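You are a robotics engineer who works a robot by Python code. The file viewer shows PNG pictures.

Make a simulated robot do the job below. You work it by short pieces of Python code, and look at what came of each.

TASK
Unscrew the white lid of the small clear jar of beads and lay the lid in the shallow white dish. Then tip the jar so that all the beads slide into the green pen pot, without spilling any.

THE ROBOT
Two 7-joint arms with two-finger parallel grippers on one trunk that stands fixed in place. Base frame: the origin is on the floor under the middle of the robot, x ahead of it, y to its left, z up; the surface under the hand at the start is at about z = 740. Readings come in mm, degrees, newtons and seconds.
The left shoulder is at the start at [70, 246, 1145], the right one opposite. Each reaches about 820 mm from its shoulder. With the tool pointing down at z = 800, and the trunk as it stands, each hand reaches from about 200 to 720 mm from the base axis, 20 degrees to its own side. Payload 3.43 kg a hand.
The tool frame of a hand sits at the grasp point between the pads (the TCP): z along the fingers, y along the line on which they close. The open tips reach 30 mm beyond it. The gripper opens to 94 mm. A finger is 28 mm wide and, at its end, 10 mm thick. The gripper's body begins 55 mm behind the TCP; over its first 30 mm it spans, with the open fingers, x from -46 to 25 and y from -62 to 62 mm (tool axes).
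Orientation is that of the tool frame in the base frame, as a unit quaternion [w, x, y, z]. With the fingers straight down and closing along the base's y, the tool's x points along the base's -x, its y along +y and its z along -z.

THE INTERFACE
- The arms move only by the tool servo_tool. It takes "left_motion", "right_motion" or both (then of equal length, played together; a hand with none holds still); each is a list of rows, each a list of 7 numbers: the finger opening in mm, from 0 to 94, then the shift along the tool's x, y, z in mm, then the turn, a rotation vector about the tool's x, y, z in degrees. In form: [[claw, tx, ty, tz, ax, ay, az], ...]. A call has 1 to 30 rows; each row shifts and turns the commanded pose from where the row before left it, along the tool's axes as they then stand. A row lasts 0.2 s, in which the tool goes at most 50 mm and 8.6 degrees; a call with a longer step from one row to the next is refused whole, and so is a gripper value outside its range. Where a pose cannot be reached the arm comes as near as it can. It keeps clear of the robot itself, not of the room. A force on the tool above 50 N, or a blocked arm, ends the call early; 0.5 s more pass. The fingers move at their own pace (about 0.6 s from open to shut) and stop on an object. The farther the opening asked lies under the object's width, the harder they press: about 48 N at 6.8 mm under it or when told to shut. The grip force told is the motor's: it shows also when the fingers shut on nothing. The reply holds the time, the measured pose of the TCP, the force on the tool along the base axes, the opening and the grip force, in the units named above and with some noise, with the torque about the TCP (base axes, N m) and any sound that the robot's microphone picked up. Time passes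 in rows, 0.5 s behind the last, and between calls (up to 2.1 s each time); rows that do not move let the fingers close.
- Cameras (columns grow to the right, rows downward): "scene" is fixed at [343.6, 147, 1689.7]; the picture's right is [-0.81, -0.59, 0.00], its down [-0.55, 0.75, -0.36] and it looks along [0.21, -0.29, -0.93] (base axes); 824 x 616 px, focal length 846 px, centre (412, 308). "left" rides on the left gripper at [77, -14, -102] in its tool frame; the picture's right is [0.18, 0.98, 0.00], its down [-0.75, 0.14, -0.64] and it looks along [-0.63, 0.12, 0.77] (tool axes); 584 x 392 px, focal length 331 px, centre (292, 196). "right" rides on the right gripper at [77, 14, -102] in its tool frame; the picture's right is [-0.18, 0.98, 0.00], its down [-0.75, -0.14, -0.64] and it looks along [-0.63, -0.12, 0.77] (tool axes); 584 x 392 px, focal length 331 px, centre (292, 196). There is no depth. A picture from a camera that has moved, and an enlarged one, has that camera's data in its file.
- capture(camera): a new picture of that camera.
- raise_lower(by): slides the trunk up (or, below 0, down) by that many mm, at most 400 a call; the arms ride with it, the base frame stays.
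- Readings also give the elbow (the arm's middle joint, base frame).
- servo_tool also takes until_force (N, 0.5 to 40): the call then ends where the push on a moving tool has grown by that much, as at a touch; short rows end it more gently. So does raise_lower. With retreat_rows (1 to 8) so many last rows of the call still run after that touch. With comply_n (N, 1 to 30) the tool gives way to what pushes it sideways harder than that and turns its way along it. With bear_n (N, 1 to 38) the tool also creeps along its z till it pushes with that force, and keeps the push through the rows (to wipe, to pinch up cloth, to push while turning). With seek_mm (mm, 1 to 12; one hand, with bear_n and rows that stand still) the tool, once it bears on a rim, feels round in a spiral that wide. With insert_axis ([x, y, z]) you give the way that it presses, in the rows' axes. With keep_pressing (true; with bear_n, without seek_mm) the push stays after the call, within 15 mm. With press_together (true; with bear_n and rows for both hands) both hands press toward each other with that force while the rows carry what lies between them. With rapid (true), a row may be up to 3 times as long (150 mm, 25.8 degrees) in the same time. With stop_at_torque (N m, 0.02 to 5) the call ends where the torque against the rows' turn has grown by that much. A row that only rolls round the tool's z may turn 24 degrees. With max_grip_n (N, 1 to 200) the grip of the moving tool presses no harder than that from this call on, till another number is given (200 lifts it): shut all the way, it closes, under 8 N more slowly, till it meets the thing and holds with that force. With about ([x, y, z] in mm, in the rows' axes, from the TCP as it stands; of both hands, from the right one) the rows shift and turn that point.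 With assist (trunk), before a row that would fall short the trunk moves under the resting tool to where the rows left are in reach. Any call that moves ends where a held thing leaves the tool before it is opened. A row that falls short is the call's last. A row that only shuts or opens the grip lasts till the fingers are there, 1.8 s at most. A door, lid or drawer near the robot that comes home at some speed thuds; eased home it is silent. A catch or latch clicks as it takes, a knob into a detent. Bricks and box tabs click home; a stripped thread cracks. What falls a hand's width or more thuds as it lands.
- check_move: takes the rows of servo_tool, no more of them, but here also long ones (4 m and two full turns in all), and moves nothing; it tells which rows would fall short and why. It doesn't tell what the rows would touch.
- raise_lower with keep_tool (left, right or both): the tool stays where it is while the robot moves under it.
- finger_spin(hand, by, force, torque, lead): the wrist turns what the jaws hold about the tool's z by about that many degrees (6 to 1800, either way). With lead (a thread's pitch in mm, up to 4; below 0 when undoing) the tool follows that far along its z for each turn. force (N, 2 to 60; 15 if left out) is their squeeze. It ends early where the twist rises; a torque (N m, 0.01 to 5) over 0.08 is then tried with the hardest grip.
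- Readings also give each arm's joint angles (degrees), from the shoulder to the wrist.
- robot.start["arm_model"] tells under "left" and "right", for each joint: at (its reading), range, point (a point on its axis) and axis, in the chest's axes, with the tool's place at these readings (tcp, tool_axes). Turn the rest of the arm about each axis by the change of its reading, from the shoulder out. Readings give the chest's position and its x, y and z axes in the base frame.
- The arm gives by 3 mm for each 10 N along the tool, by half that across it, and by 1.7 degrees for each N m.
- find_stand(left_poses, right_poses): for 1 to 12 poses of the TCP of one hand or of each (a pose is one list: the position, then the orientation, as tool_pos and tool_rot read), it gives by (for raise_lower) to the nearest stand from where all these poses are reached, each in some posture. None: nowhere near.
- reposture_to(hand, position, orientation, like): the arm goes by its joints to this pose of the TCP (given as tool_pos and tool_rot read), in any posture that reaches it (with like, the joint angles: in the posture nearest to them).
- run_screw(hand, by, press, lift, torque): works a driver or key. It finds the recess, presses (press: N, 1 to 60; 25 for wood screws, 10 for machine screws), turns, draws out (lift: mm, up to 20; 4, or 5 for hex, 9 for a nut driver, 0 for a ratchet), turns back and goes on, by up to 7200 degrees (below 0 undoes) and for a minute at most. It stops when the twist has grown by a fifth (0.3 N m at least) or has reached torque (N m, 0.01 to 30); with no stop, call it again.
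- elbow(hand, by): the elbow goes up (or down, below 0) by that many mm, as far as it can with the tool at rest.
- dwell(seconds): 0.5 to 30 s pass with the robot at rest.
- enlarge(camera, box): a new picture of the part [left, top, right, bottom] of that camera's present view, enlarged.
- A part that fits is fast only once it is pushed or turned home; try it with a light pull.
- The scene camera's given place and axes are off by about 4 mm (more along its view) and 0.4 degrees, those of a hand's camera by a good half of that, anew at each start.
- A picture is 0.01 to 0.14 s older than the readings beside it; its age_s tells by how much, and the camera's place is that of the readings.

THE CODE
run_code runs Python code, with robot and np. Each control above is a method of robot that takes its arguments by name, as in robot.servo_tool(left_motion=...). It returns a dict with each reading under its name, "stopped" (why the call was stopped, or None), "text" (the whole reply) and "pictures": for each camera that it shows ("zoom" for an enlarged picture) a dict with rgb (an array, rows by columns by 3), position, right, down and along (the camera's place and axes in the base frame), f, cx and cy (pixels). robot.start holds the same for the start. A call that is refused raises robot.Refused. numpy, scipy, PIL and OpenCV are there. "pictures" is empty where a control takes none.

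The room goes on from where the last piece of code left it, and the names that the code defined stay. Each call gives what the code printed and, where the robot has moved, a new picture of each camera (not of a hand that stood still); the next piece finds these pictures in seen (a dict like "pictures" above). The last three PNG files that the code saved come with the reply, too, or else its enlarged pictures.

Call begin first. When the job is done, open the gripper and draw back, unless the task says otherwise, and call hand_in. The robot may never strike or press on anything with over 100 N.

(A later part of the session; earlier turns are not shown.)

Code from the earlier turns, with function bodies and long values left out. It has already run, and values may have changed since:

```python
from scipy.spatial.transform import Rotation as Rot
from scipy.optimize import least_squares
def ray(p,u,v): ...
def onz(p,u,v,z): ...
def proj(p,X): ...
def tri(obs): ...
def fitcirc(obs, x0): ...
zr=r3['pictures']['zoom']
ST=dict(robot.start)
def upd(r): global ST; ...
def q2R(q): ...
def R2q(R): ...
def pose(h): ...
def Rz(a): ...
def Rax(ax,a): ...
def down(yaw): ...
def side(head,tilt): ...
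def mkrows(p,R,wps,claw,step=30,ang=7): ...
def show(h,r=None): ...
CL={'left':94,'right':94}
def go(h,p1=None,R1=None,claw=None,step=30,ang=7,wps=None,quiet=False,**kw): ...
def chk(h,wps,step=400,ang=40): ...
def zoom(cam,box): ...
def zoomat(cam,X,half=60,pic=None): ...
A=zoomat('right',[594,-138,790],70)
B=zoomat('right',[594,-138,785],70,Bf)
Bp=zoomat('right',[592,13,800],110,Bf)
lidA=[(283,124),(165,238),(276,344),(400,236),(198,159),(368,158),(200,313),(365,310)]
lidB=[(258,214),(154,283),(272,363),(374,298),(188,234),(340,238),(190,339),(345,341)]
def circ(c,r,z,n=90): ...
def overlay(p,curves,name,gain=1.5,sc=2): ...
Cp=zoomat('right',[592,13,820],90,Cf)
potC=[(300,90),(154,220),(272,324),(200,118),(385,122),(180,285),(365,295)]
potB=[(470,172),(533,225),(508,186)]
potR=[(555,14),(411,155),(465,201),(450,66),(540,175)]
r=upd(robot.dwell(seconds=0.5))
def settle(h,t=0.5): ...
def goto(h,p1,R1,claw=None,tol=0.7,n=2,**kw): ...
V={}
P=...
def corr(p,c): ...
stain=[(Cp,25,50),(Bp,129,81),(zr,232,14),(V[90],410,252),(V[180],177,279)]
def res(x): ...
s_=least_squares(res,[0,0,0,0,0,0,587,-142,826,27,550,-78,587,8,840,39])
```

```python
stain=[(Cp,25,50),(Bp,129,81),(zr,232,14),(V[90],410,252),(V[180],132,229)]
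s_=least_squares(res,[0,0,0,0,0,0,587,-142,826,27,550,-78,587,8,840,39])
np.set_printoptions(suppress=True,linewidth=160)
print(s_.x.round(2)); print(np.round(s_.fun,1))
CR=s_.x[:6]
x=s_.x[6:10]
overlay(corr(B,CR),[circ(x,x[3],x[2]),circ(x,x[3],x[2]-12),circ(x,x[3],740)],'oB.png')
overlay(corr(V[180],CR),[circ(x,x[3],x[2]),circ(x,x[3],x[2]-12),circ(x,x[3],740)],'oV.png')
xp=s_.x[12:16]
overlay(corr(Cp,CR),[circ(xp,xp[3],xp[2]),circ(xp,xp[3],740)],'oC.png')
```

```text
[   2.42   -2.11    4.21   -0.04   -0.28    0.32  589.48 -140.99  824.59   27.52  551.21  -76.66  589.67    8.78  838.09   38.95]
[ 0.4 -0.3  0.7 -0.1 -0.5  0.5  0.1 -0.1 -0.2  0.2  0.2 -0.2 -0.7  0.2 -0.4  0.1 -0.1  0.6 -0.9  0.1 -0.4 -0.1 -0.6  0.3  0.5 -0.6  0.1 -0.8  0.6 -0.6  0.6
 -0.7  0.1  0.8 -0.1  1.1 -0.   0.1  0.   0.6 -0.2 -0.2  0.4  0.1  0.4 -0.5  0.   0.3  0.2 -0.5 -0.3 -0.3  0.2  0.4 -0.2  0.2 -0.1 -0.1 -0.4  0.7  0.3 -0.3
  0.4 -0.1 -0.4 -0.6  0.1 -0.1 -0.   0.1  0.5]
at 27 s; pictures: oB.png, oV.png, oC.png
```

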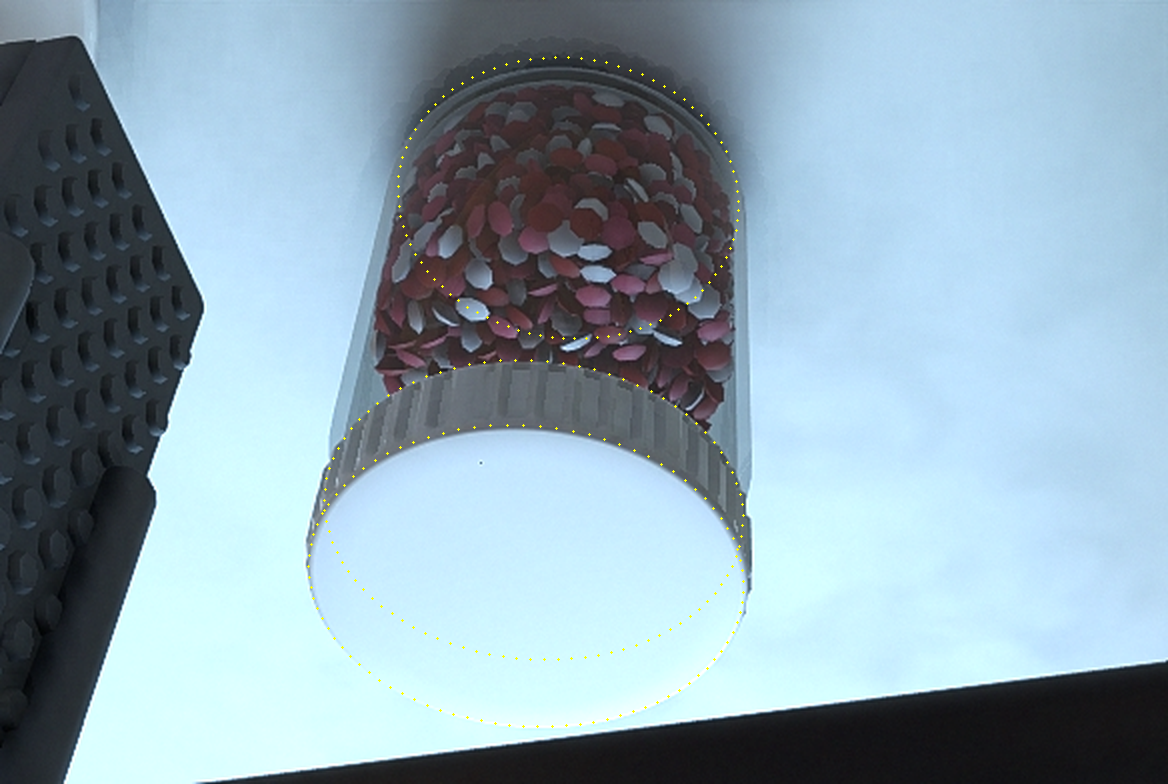

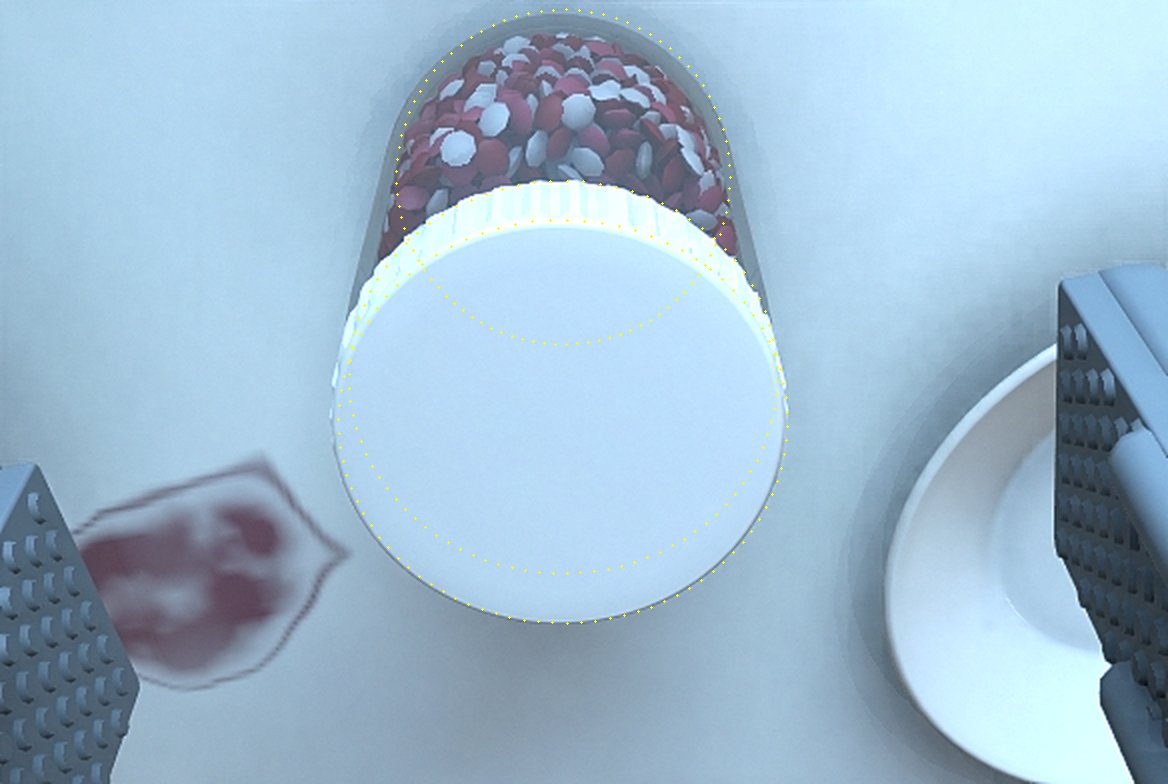

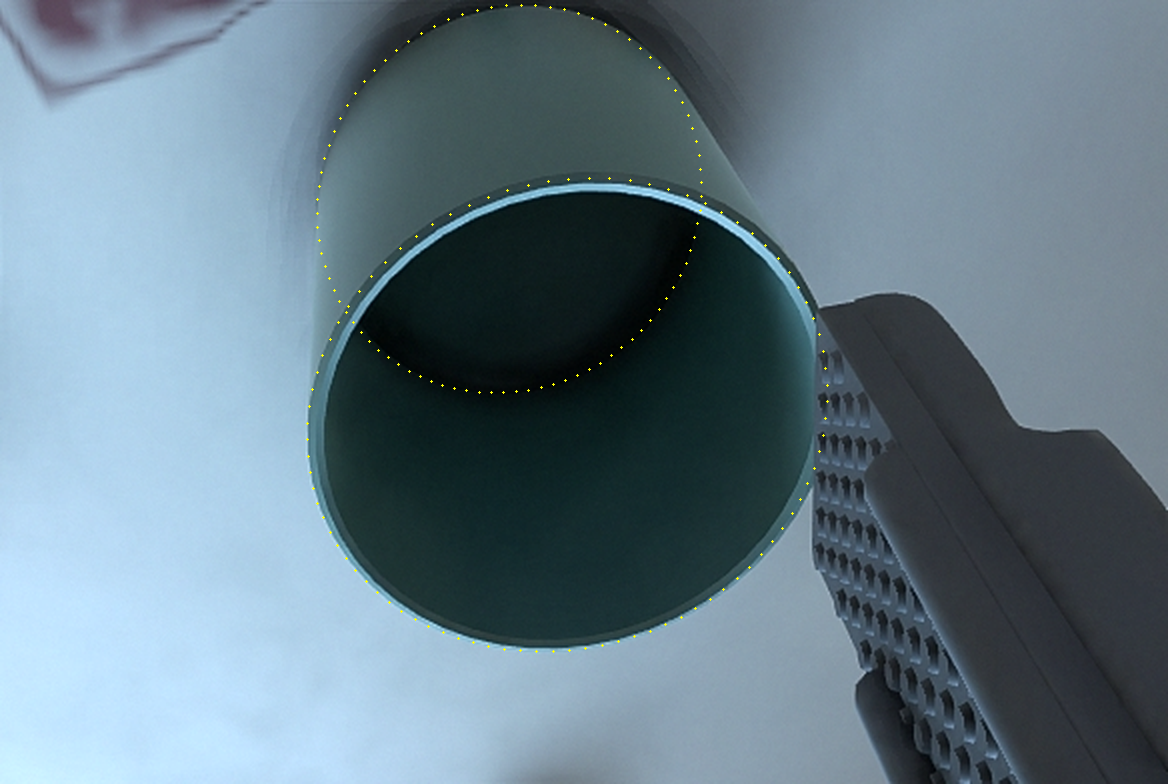

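```python
J=np.array([589.5,-141.0]); POT=np.array([589.7,8.8]); RIM=838.
go('right',[610,-290,960],down(110))
def hvec(head): return np.array([np.cos(np.radians(head)),np.sin(np.radians(head)),0])
TILT=15; BACK=10; GZ=779
def grasp(head):
    R=side(head,TILT); G=np.array([J[0],J[1],GZ]); return G-BACK*R[:,2],R
def pourpose(head,s,phi,lipoff,lipz,mouth=822-779,rm=24):
    h=hvec(head); d=np.cross(h,[0,0,1.])*s   # s=+1: pours to the right
    Q=Rax(h,s*phi); R=Q@side(head,TILT)
    L=np.array([POT[0],POT[1],lipz])+d*lipoff
    G=L-Q@(np.array([0,0,mouth])+d*rm)
    return G-BACK*R[:,2],R
p,R=grasp(-30)
for s,head in((-1,-30),(-1,-10),(1,-30),(1,-10)):
    wps=[(p-hvec(-30)*110+[0,0,200],R),(p-hvec(-30)*110,R),(p,R),(p+[0,0,130],R)]
    wps+=[pourpose(head,s,phi,-15,z) for phi,z in((0,940),(40,900),(75,865),(110,855),(150,850))]
    print(s,head); chk('left',wps,ang=45)
```

```text
right t 29.9 p [ 611.5 -289.   961.4] z [-0.001  0.006 -1.   ] x [ 0.345 -0.938 -0.006] F [-0.8, 0.5, -0.8] M [0.01, -0.02, 0.01] w 94.0 g 0.1 J [75.7, 40.3, 114.9, 70.9, 30.6, 125.4, 52.4] stop None
-1 -30
12 every row is in reach
-1 -10
12 left hand would fall short: row 12 (row 12: joint 3, 7 at its end (1 is at the shoulder); short by 31.0 mm and 40.0 degrees; another posture of the arm reaches the last pose; with assist the robot looks for a place from which the rows are in reach)
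1 -30
12 every row is in reach
1 -10
12 every row is in reach
at 30 s; pictures: scene, right
```

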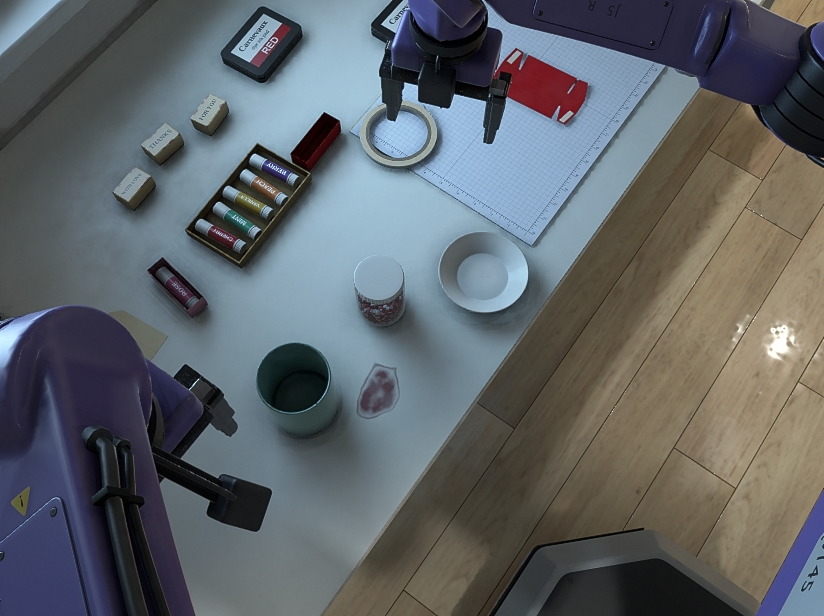

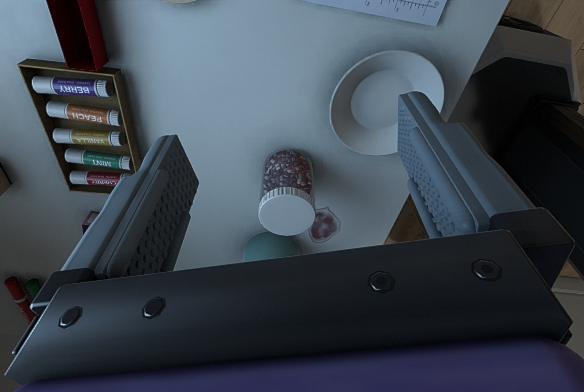

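```python
p,R=grasp(-30)
r=go('left',p-hvec(-30)*110+[0,0,200],R,ang=6)
print(r['text'])
```

```text
left t 35.8 p [484.7 -81.9 983.3] z [ 0.833 -0.485 -0.265] x [ 0.23  -0.13   0.964] F [-0.6, -0.2, 0.2] M [-0.03, -0.03, 0.02] w 94.2 g 0.0 J [93.2, 21.0, 67.8, 119.9, -21.7, 78.1, 83.3] stop None
time: 35.8
left_tool_pos: [484.7, -81.9, 983.3]
left_tool_rot: [0.159, 0.768, -0.206, 0.585]
left_contact_force: [-0.6, -0.2, 0.2]
left_moment: [-0.03, -0.03, 0.02]
left_width: 94.2
left_grasp_force: 0.0
left_joint angles: [93.2, 21.0, 67.8, 119.9, -21.7, 78.1, 83.3]
left_elbow: [350.5, 322.0, 1152.1]
right_tool_pos: [611.4, -289.4, 961.1]
right_tool_rot: [-0.002, 0.821, -0.571, -0.001]
right_contact_force: [0.5, 0.4, -1.0]
right_moment: [0.0, -0.03, -0.03]
right_width: 94.0
right_grasp_force: 0.1
right_joint angles: [75.6, 40.3, 114.8, 71.0, 30.6, 125.3, 52.4]
right_elbow: [303.7, -412.8, 1101.1]
left joints allow a turn about the tool's z of: [130.0, -180.0]
trunk travel left (down, up): [-725.0, 115.0]
chest position: [-0.1, -0.2, 1145.1]
chest axes: [[1.0, 0.0, -0.0002], [0.0, 1.0, 0.0005], [0.0002, -0.0005, 1.0]]
at 36 s; pictures: scene, left
```

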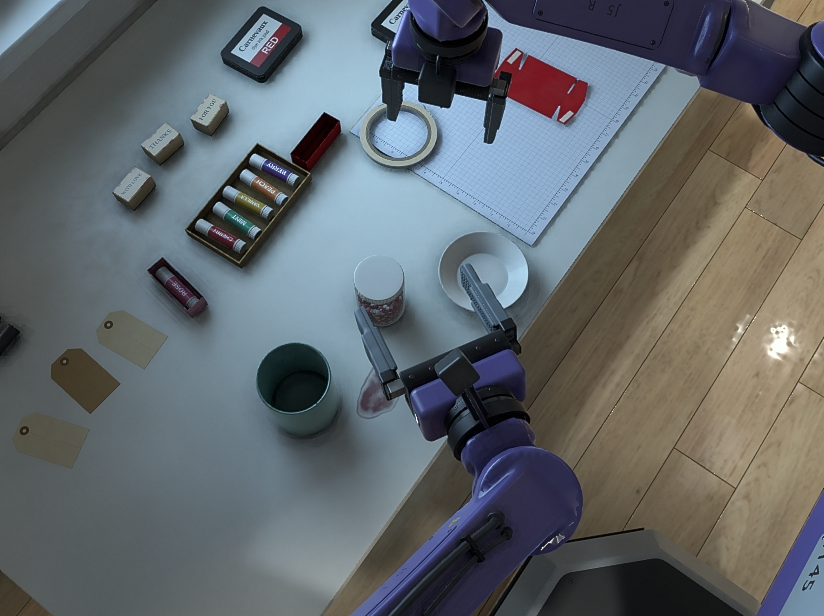

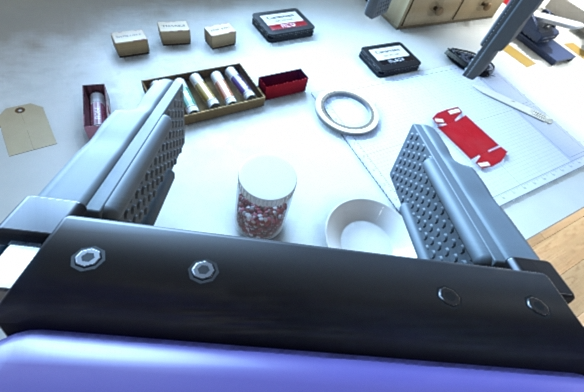

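```python
p,R=grasp(-30)
go('left',p-hvec(-30)*90+[0,0,40],R,step=25)
r=goto('left',p-hvec(-30)*75+[0,0,3],R,step=5,until_force=5)
print(ST['left_elbow'])
Lf=robot.capture(camera='left')['pictures']['left']
overlay(Lf,[circ(J,27.5,824.6),circ(J,27.5,812.6),circ(J,28,740)],'oL.png',gain=1)
Rf=robot.capture(camera='right')['pictures']['right']
```

```text
left t 37.7 p [506.4 -89.4 820.3] z [ 0.839 -0.482 -0.253] x [ 0.218 -0.128  0.967] F [0.9, 0.6, 0.4] M [-0.01, -0.01, -0.01] w 94.2 g 0.1 J [74.2, 12.3, 58.4, 96.6, -42.3, 72.3, 97.8] stop None
left t 42.0 p [516.4 -98.3 785. ] z [ 0.838 -0.478 -0.261] x [ 0.224 -0.135  0.965] F [0.4, 0.2, -0.4] M [0.01, -0.03, 0.0] w 94.2 g 0.0 J [69.9, 8.4, 57.7, 87.1, -43.8, 68.5, 102.0] stop None
[336.6, 265.4, 1032.0]
at 42 s; pictures: scene, left, oL.png
```

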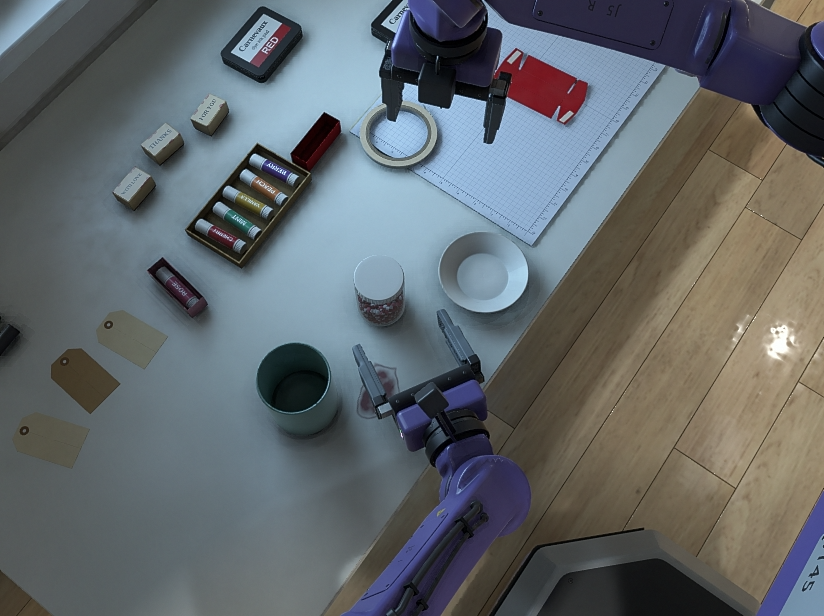

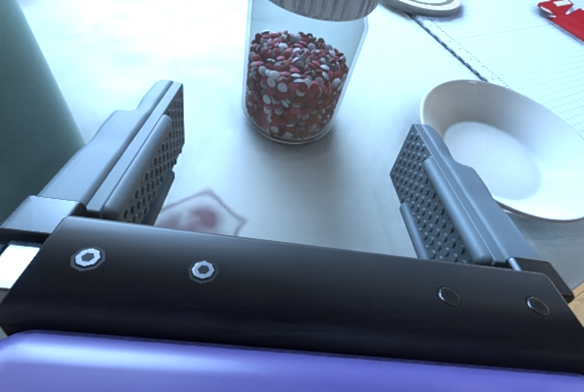

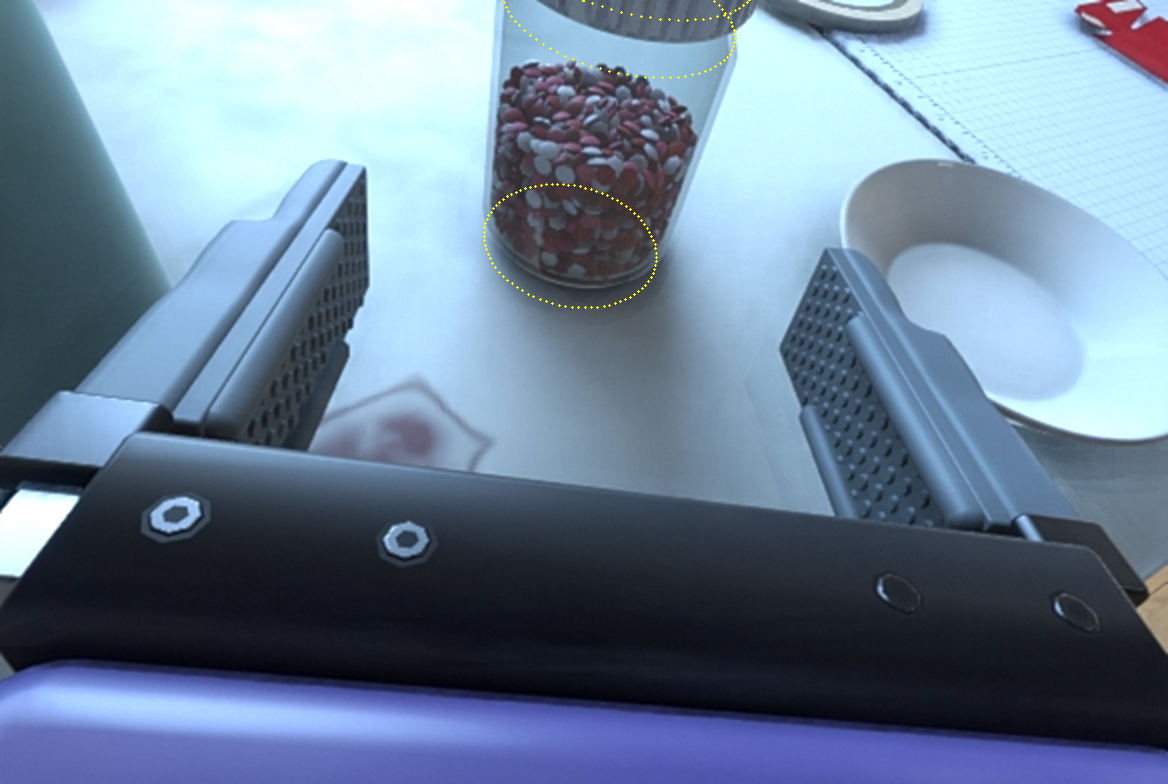

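```python
def seg(a,b,n=20): return np.linspace(a,b,n)
def fingers(h,w=None):
    p,R=pose(h); w=w or ST[h+'_width']; out=[]
    for s in(-1,1):
        y=s*w/2
        c=[[-14,y,-40],[-14,y,30],[14,y,30],[14,y,-40]]
        for i in range(3): out.append(p+seg(c[i],c[i+1])@R.T)
    return out
goto('right',np.array([600,-230,930.]),down(130))
Rf=robot.capture(camera='right')['pictures']['right']
Z=zoomat('right',[560,-120,790],80,Rf)
overlay(corr(Z,CR),fingers('left')+[circ(J,27.5,824.6)],'oZ.png')
overlay(corr(Rf,CR),fingers('right'),'oRf.png')
overlay(Lf,fingers('left'),'oLf.png',gain=1)
```

```text
right t 45.3 p [ 600.9 -228.3  931.2] z [ 0. -0. -1.] x [ 0.642 -0.767  0.   ] F [0.0, -0.1, -0.4] M [0.0, 0.01, 0.02] w 94.0 g 0.0 J [73.5, 36.4, 111.6, 75.1, 32.8, 120.6, 43.9] stop None
at 45 s; pictures: scene, right, oZ.png, oRf.png, oLf.png
```

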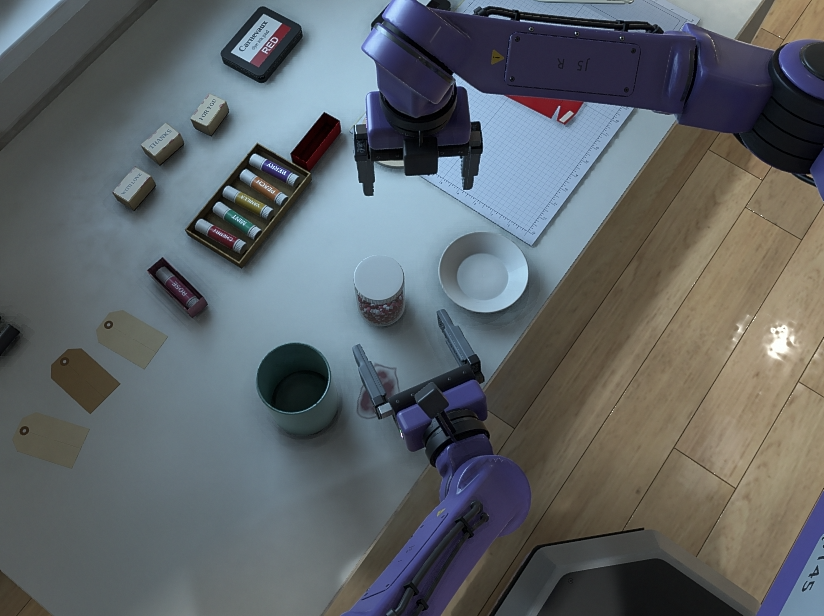

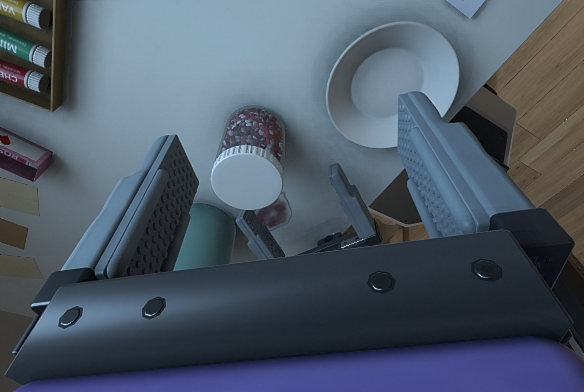

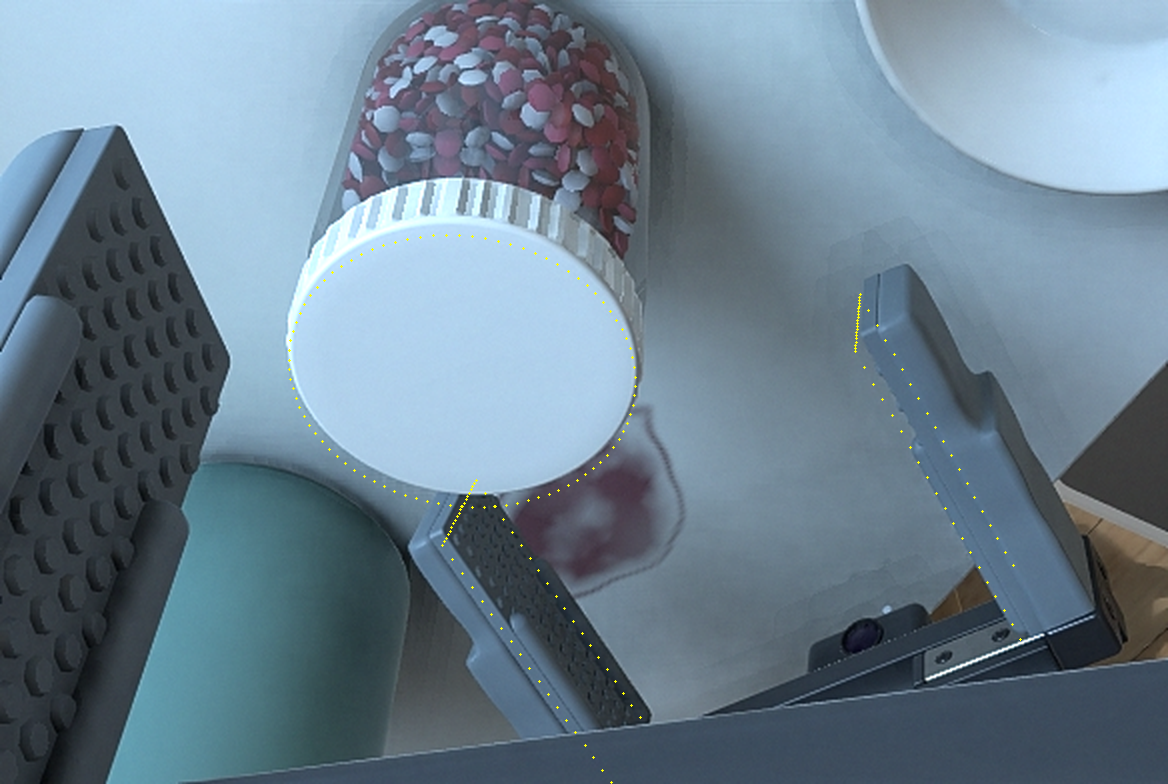

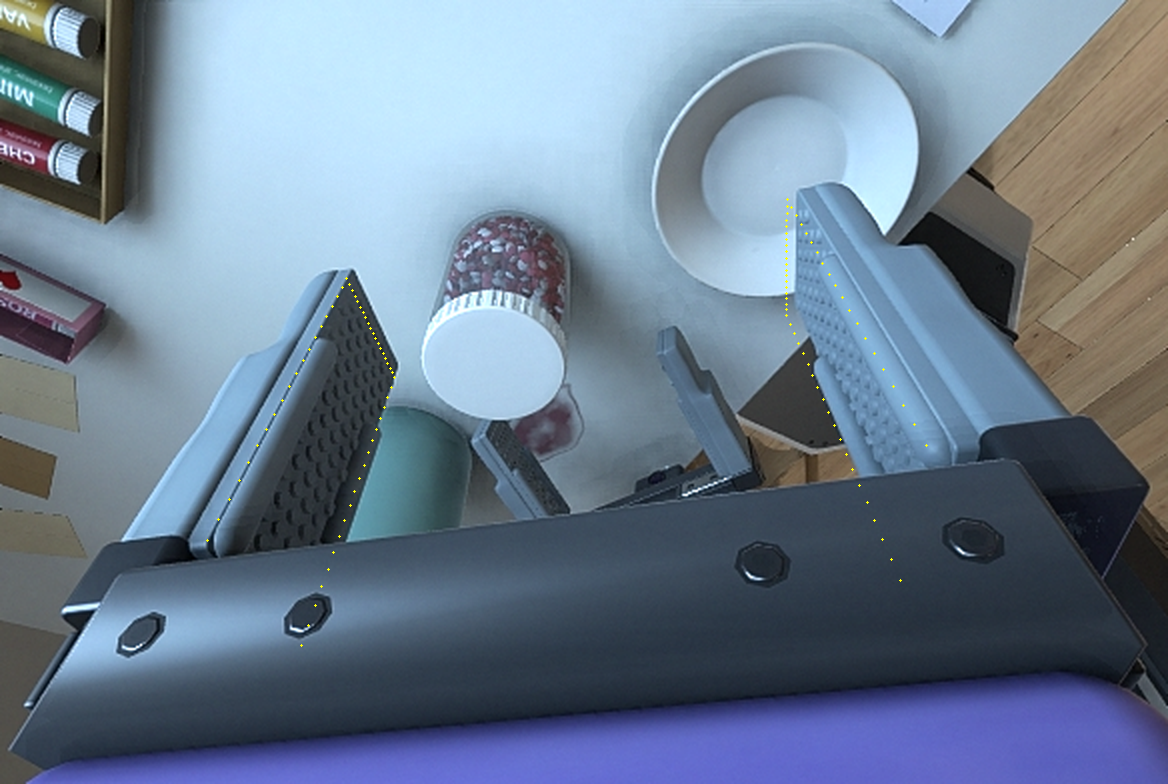

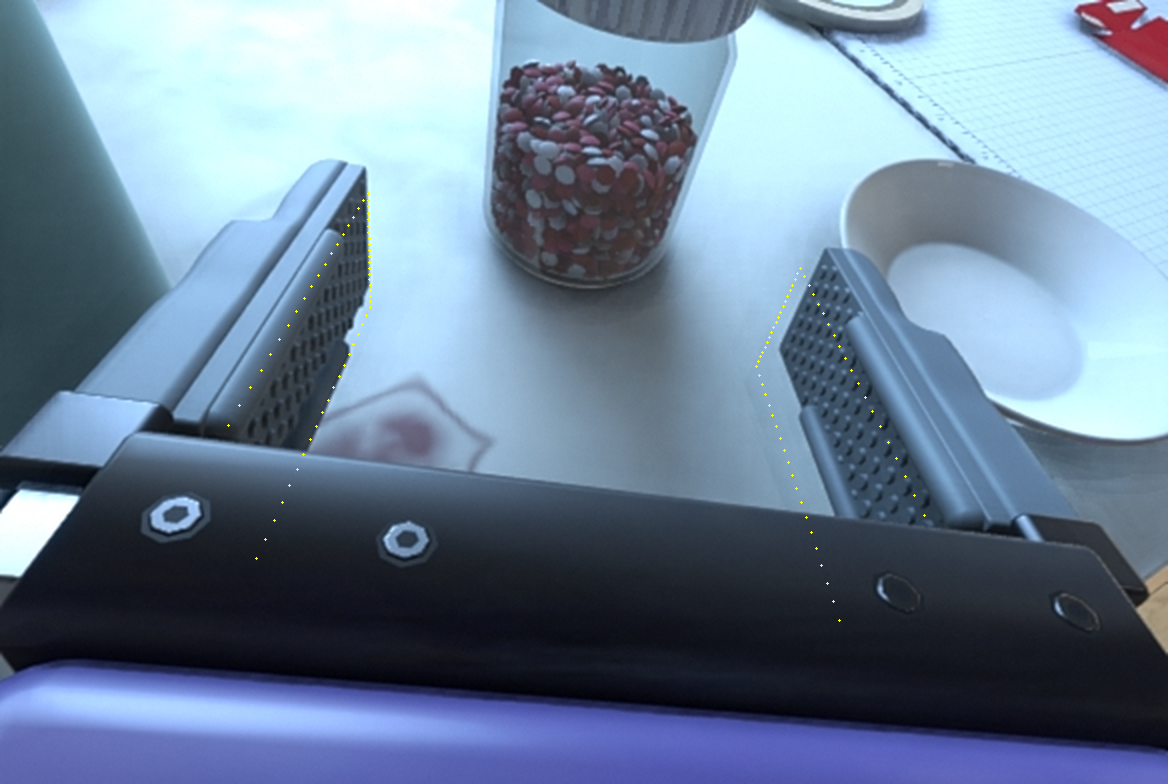

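```python
BACK=6;GZ=780
p,R=grasp(-30)
r=go('left',p,R,step=5,until_force=4,claw=85)
if not r['stopped']:
    goto('left',p,R)
settle('left',1.0); show('left')
Lf=robot.capture(camera='left')['pictures']['left']
Z=zoomat('right',[580,-135,790],70)
overlay(corr(Z,CR),fingers('left')+[circ(J,27.5,824.6)],'oZ.png')
```

```text
left t 48.9 p [ 585.8 -137.2  781.3] z [ 0.835 -0.488 -0.257] x [ 0.223 -0.127  0.967] F [-0.8, 0.0, -0.4] M [-0.01, 0.0, 0.01] w 85.1 g 0.0 J [67.6, -1.1, 61.3, 65.6, -38.7, 52.8, 109.4] stop None
left t 51.5 p [ 583.3 -139.2  781.1] z [ 0.841 -0.477 -0.257] x [ 0.221 -0.131  0.967] F [0.2, 0.1, 0.2] M [-0.01, -0.02, -0.02] w 85.1 g 0.1 J [67.4, -1.7, 61.1, 65.2, -38.4, 53.7, 108.6] stop None
left t 52.5 p [ 583.1 -139.3  781. ] z [ 0.842 -0.477 -0.254] x [ 0.218 -0.13   0.967] F [0.1, 0.1, 0.1] M [-0.01, 0.01, 0.01] w 85.1 g 0.1 J [67.4, -1.7, 61.1, 65.2, -38.5, 53.8, 108.6] stop None
at 52 s; pictures: scene, left, oZ.png
```

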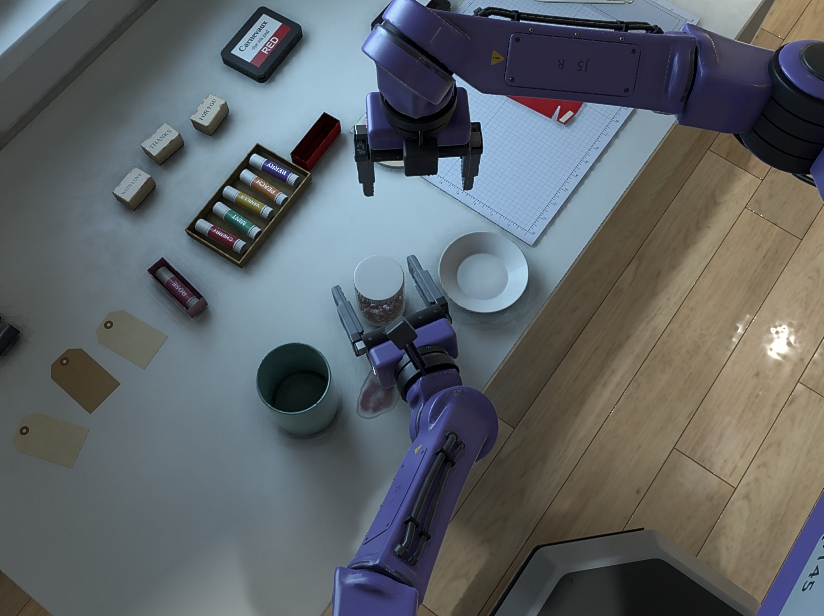

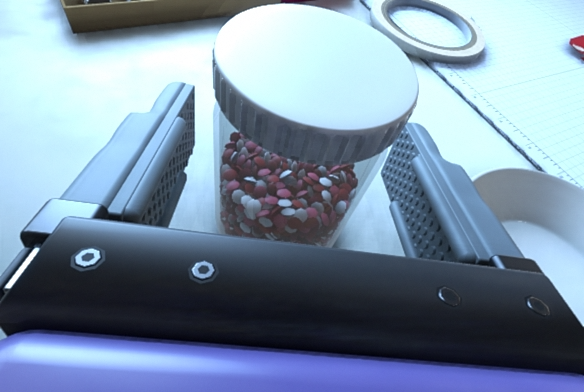

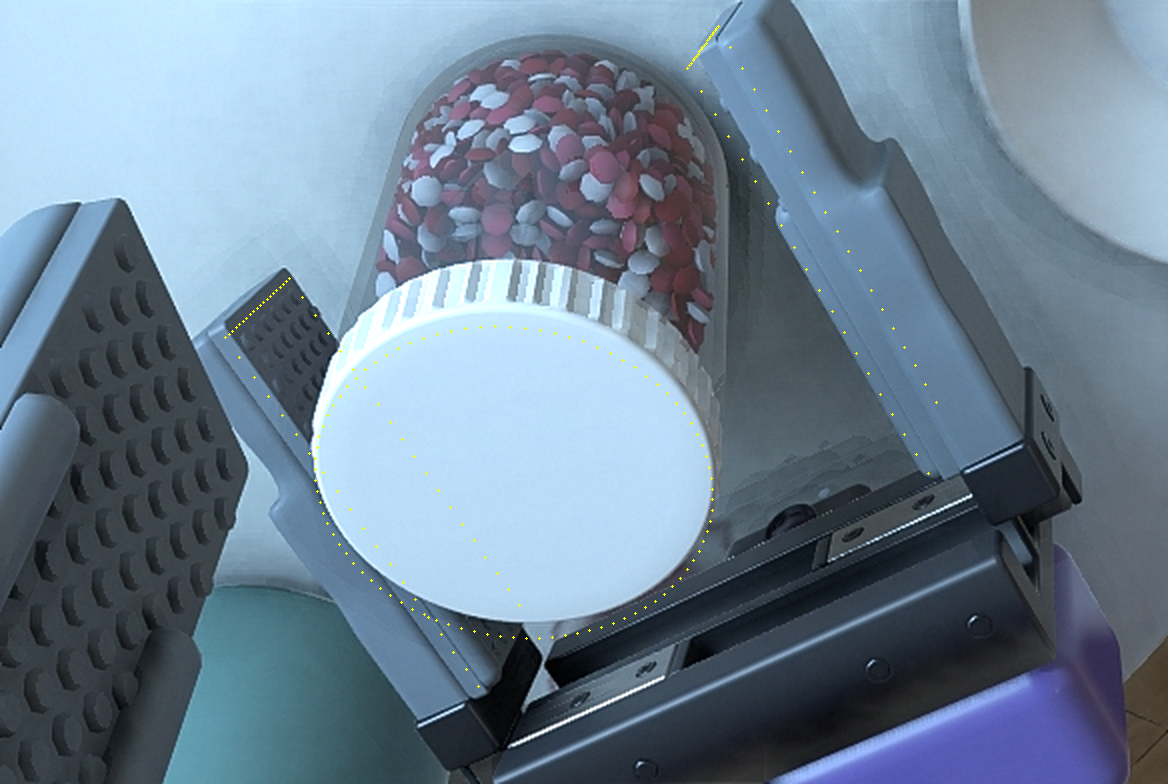

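```python
def grip(h,w,n=2,**kw):
    CL[h]=w
    r=upd(robot.servo_tool(**{h+'_motion':[[w,0,0,0,0,0,0]]*n},**kw)); show(h); return r
grip('left',66)
grip('left',0,n=3,max_grip_n=10)
r=grip('left',0,n=4,max_grip_n=200)
print(r['text'])
```

```text
left t 53.2 p [ 583.4 -139.2  780.9] z [ 0.842 -0.477 -0.254] x [ 0.218 -0.13   0.967] F [0.2, 0.7, 0.0] M [0.0, 0.0, -0.02] w 65.9 g 0.1 J [67.3, -1.7, 61.1, 65.1, -38.5, 53.7, 108.6] stop None
left t 54.6 p [ 583.1 -139.   780.7] z [ 0.839 -0.48  -0.257] x [ 0.22  -0.133  0.966] F [-0.2, 0.3, 1.5] M [-0.02, 0.02, -0.01] w 61.5 g 7.7 J [67.3, -1.7, 61.1, 65.2, -38.5, 53.7, 108.7] stop None
left t 55.5 p [ 583.1 -139.   780.7] z [ 0.839 -0.48  -0.257] x [ 0.22  -0.133  0.966] F [-0.5, -0.3, 1.2] M [0.03, 0.01, -0.01] w 60.8 g 44.7 J [67.3, -1.7, 61.1, 65.2, -38.5, 53.8, 108.7] stop None
time: 55.5
left_tool_pos: [583.1, -139.0, 780.7]
left_tool_rot: [0.155, 0.766, -0.206, 0.59]
left_contact_force: [-0.5, -0.3, 1.2]
left_mean force: [-0.41, 0.26, 0.66]
left_moment: [0.03, 0.01, -0.01]
left_width: 60.8
left_grasp_force: 44.7
left_joint angles: [67.3, -1.7, 61.1, 65.2, -38.5, 53.8, 108.7]
left_elbow: [332.8, 211.4, 1023.2]
right_tool_pos: [600.7, -228.3, 930.8]
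right_tool_rot: [0.0, 0.906, -0.424, 0.0]
right_contact_force: [0.9, 0.8, -0.9]
right_mean force: [0.19, -0.11, 0.06]
right_moment: [0.02, 0.02, -0.01]
right_width: 94.0
right_grasp_force: 0.0
right_joint angles: [73.4, 36.4, 111.6, 75.1, 32.8, 120.6, 43.9]
right_elbow: [312.6, -396.8, 1086.1]
left joints allow a turn about the tool's z of: [310.0, -110.0]
trunk travel left (down, up): [-725.0, 115.0]
chest position: [-0.3, 0.3, 1145.1]
chest axes: [[1.0, 0.0, -0.0001], [0.0, 1.0, 0.0001], [0.0001, -0.0001, 1.0]]
at 56 s; pictures: scene, left
```

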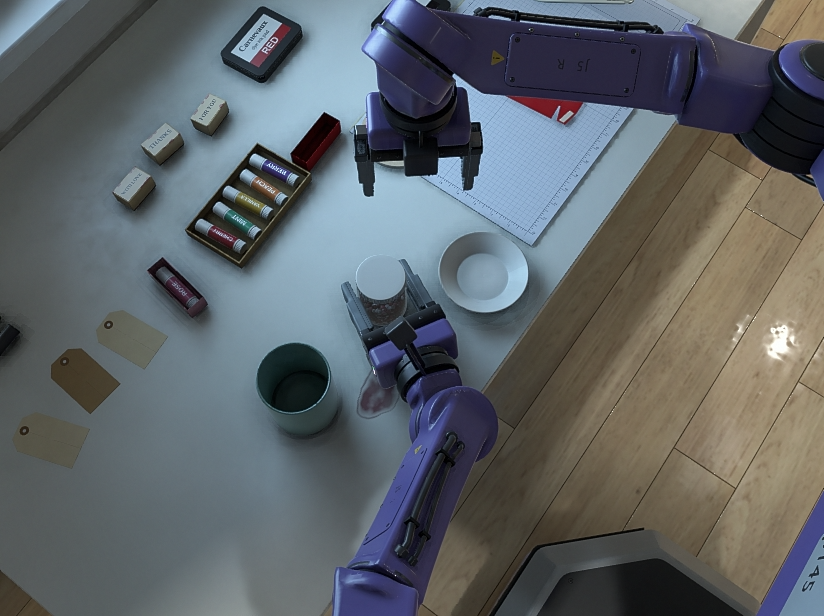

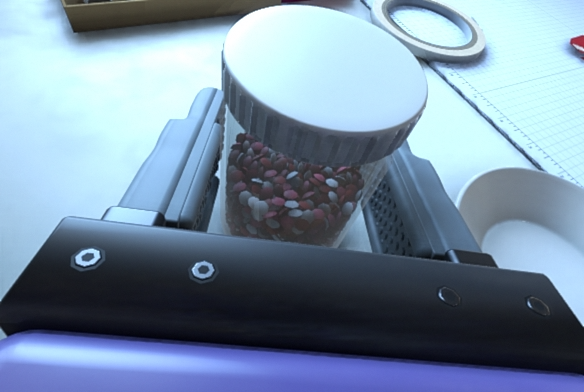

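```python
J=np.array([588.5,-142.5])
goto('right',np.array([J[0],J[1],925.]),down(130))
goto('right',np.array([J[0],J[1],890.]),down(200),step=10)
settle('right',1.0)
W1=zoomat('right',[J[0],J[1],820],70)
goto('right',np.array([J[0],J[1],890.]),down(20))
settle('right',1.0)
W2=zoomat('right',[J[0],J[1],820],70)
grip('right',25)
r=go('right',[J[0],J[1],842],down(20),step=2,until_force=2.5,quiet=True)
settle('right',0.6);show('right');show('left')
ztouch=pose('right')[0][2]
goto('right',np.array([J[0],J[1],875.]),down(20))
```

```text
right t 58.7 p [ 588.6 -141.2  924.7] z [-0.001 -0.002 -1.   ] x [ 0.642 -0.767  0.001] F [0.4, 0.1, 0.8] M [-0.03, 0.03, 0.01] w 94.0 g 0.0 J [72.9, 27.2, 111.1, 75.8, 29.8, 122.1, 52.5] stop None
right t 63.3 p [ 588.3 -141.8  889.8] z [ 0.    -0.002 -1.   ] x [ 0.938  0.347 -0.   ] F [0.1, 0.0, 0.3] M [0.01, -0.02, 0.0] w 94.0 g 0.1 J [76.0, 28.5, 100.7, 74.9, 41.5, 110.2, -10.7] stop None
right t 71.7 p [ 589.1 -142.7  890. ] z [-0.003  0.008 -1.   ] x [-0.974 -0.229  0.001] F [-0.5, 0.0, -0.8] M [-0.03, -0.02, 0.01] w 94.0 g 0.0 J [104.2, 22.7, 55.5, 74.2, 90.0, 79.0, -172.7] stop None
right t 73.7 p [ 589.3 -142.9  889.9] z [-0.003  0.008 -1.   ] x [-0.974 -0.229  0.001] F [0.1, 0.1, -0.7] M [0.04, 0.02, 0.01] w 25.3 g 0.0 J [104.2, 22.7, 55.5, 74.1, 90.1, 78.9, -172.8] stop None
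right t 75.8 p [ 589.9 -143.1  882.4] z [ 0.009  0.005 -1.   ] x [-0.973 -0.232 -0.01 ] F [0.1, 0.8, -0.8] M [0.0, -0.01, 0.0] w 25.3 g 0.0 J [105.9, 22.0, 52.5, 75.0, 92.9, 76.1, -172.3] stop None
left t 75.8 p [ 583.  -139.   780.7] z [ 0.839 -0.48  -0.257] x [ 0.22  -0.133  0.966] F [-0.8, -0.9, 1.5] M [0.01, 0.0, 0.0] w 60.8 g 44.5 J [67.6, -1.5, 61.3, 65.7, -38.3, 53.9, 108.3] stop None
right t 77.7 p [ 589.9 -143.1  882.4] z [ 0.009  0.005 -1.   ] x [-0.973 -0.232 -0.01 ] F [0.2, -0.6, -0.2] M [-0.01, 0.01, 0.02] w 25.3 g 0.0 J [105.9, 22.0, 52.5, 75.0, 92.9, 76.1, -172.3] stop None
at 78 s; pictures: scene, right, 105_zoom.png, 113_zoom.png
```

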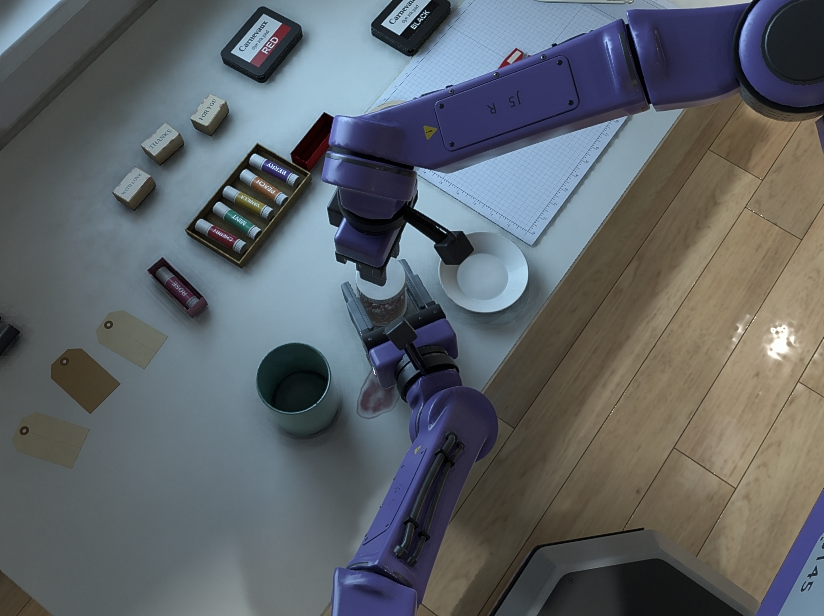

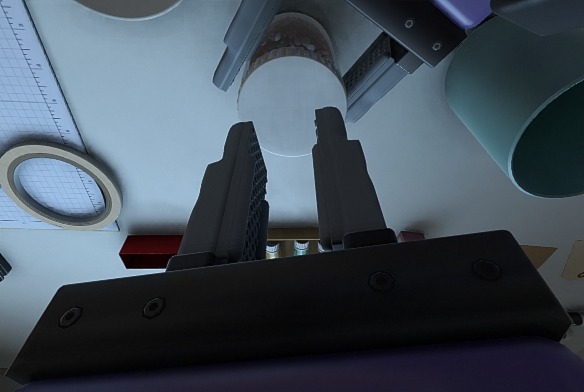

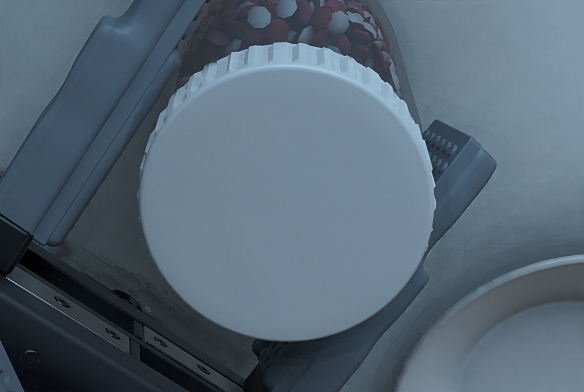

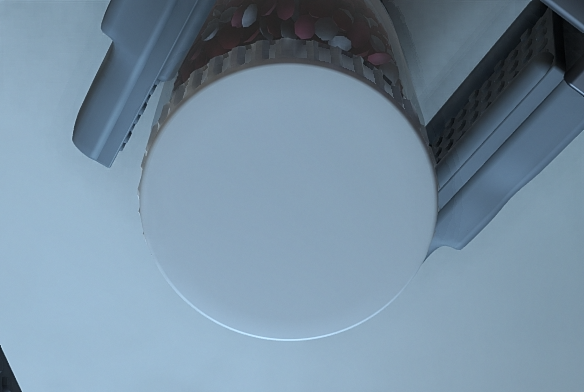

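```python
def yawof(h):
    R=pose(h)[1]; return np.degrees(np.arctan2(-R[1,0],-R[0,0]))
pj=np.array([J[0],J[1],905.])
go('right',wps=[(pj,down(y)) for y in (360,300,240,180,120,60,30)])
goto('right',np.array([J[0],J[1],875.]),down(30))
r=go('right',[J[0],J[1],842],down(30),step=2,until_force=2.5,quiet=True)
print(r['stopped'])
settle('right',0.6);show('right');show('left')
ztouch=pose('right')[0][2]
goto('right',np.array([J[0],J[1],875.]),down(30))
```

```text
right t 89.1 p [ 587.2 -142.2  904.6] z [ 0.001 -0.004 -1.   ] x [-0.866 -0.5    0.001] F [0.3, 0.4, -0.8] M [0.01, 0.04, -0.01] w 25.3 g 0.0 J [114.6, 16.6, 41.2, 75.7, 107.9, 71.6, 168.5] stop None
right t 91.8 p [ 588.  -143.3  874.7] z [-0.001 -0.002 -1.   ] x [-0.866 -0.5    0.002] F [0.3, 0.6, 0.4] M [0.02, -0.02, 0.01] w 25.3 g 0.1 J [110.8, 16.0, 41.0, 74.1, 107.3, 68.7, 169.7] stop None
STOP time: 94.9
left_tool_pos: [583.1, -139.0, 780.6]
left_tool_rot: [0.155, 0.766, -0.206, 0.59]
left_contact_force: [0.1, 0.6, 0.8]
left_moment: [-0.01, 0.0, 0.02]
left_width: 60.8
left_grasp_force: 43.6
left_joint angles: [67.4, -1.6, 61.2, 65.4, -38.4, 53.7, 108.5]
left_elbow: [331.0, 212.3, 1019.5]
right_tool_pos: [587.7, -140.7, 855.1]
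right_tool_rot: [-0.001, -0.26, 0.966, -0.001]
right_contact_force: [0.2, -0.1, 1.0]
right_moment: [0.01, 0.0, 0.02]
right_width: 25.6
right_grasp_force: 0.2
right_joint angles: [108.2, 15.1, 40.9, 72.6, 107.0, 67.1, 170.3]
right_elbow: [347.9, -304.9, 1211.2]
right joints allow a turn about the tool's z of: [0.0, -340.0]
trunk travel left (down, up): [-725.0, 115.0]
chest position: [-1.0, -0.0, 1144.9]
chest axes: [[1.0, 0.0, 0.0], [0.0, 1.0, 0.0001], [0.0, -0.0001, 1.0]]
stopped in row 13 (right hand): the force on the tool changed by as much as was asked; the commanded pose now lies on the row's line, as far along as the tool got
stopped in row 13 (right hand): the force on the tool changed by as much as was asked; the commanded pose now lies on the row's line, as far along as the tool got
right t 95.5 p [ 587.8 -140.7  855.1] z [-0.001 -0.002 -1.   ] x [-0.865 -0.502  0.002] F [0.5, -0.6, 0.5] M [-0.01, 0.02, 0.02] w 25.6 g 0.1 J [108.2, 15.1, 40.9, 72.6, 107.0, 67.1, 170.4] stop None
left t 95.5 p [ 583.1 -139.   780.6] z [ 0.839 -0.479 -0.258] x [ 0.222 -0.132  0.966] F [0.7, 0.8, 1.3] M [0.01, 0.01, 0.02] w 60.8 g 44.0 J [67.4, -1.6, 61.2, 65.4, -38.4, 53.7, 108.5] stop None
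right t 98.3 p [ 590.3 -143.1  875. ] z [ 0.  0. -1.] x [-0.864 -0.504 -0.   ] F [-1.1, -0.2, 0.4] M [0.0, -0.03, 0.0] w 25.6 g 0.0 J [110.5, 16.0, 41.2, 73.5, 107.1, 69.2, 169.2] stop None
at 98 s; pictures: scene, right
```

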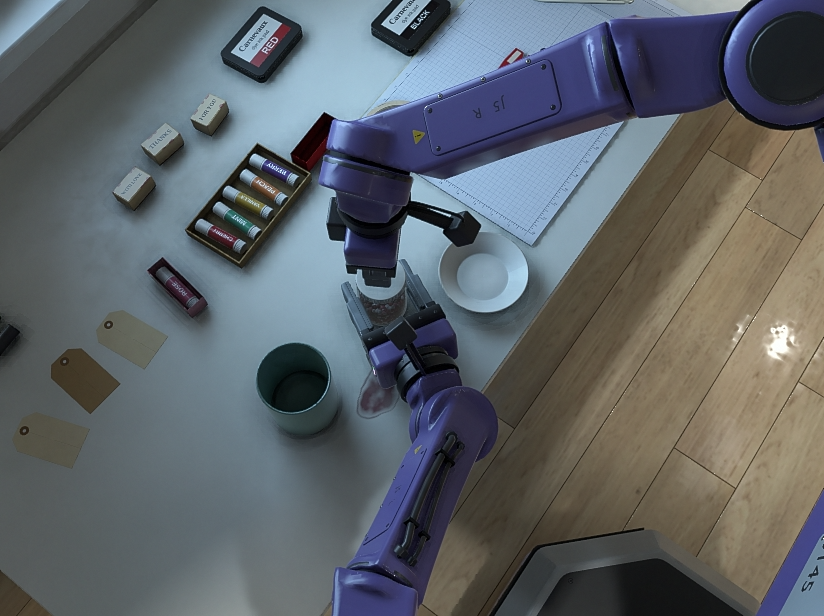

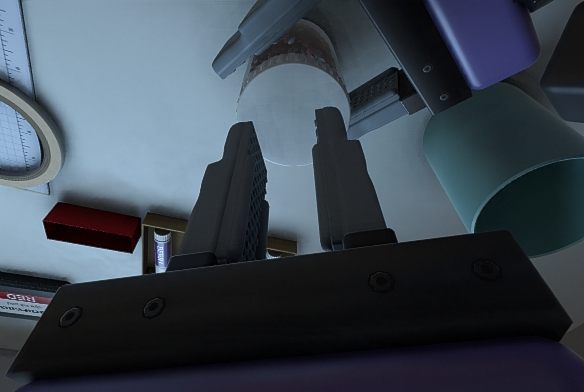

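```python
def circz(p,pts,z):
    X=np.array([onz(p,u,v,z) for u,v in pts])
    s=least_squares(lambda x:np.hypot(X[:,0]-x[0],X[:,1]-x[1])-x[2],[X[:,0].mean(),X[:,1].mean(),27]); return s.x.round(1)
w1=[(288,66),(140,200),(290,341),(435,205),(183,106),(392,107),(185,302),(392,301)]
w2=[(288,63),(141,203),(290,341),(437,203),(183,104),(393,104),(185,303),(394,301)]
a=circz(corr(W1,CR),w1,825.3);b=circz(corr(W2,CR),w2,825.3);print(a,b,(a+b)/2)
J=((a+b)/2)[:2]
grip('right',72)
goto('right',np.array([J[0],J[1],868.]),down(45))
r=go('right',[J[0],J[1],845.5],down(45),step=2,until_force=3)
settle('right',0.8);show('right')
Lf=robot.capture(camera='left')['pictures']['left']
```

```text
[ 587.9 -143.3   27.5] [ 589.3 -141.5   27.6] [ 588.6  -142.4    27.55]
right t 99.0 p [ 590.4 -143.3  874.8] z [ 0.  0. -1.] x [-0.864 -0.504 -0.   ] F [-0.6, 0.2, -0.5] M [-0.02, 0.0, 0.04] w 71.5 g 0.0 J [110.5, 16.0, 41.2, 73.4, 107.1, 69.2, 169.2] stop None
right t 102.2 p [ 589.1 -141.5  868.6] z [-0.     0.006 -1.   ] x [-0.702 -0.712 -0.004] F [-0.1, -0.3, -0.3] M [0.01, 0.01, 0.02] w 71.5 g 0.1 J [109.2, 16.6, 42.5, 73.5, 105.7, 68.8, 154.5] stop None
right t 105.0 p [ 588.1 -142.9  845.3] z [-0.003 -0.003 -1.   ] x [-0.708 -0.706  0.004] F [-0.5, 0.6, 0.3] M [0.0, -0.01, 0.0] w 71.5 g 0.1 J [106.5, 15.7, 42.0, 72.2, 105.1, 67.0, 156.1] stop None
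right t 105.8 p [ 588.1 -142.8  845.2] z [-0.003 -0.003 -1.   ] x [-0.708 -0.706  0.004] F [-0.3, 0.2, 0.0] M [-0.01, -0.02, -0.01] w 71.5 g 0.1 J [106.5, 15.7, 42.0, 72.2, 105.1, 67.0, 156.1] stop None
at 106 s; pictures: scene, right
```

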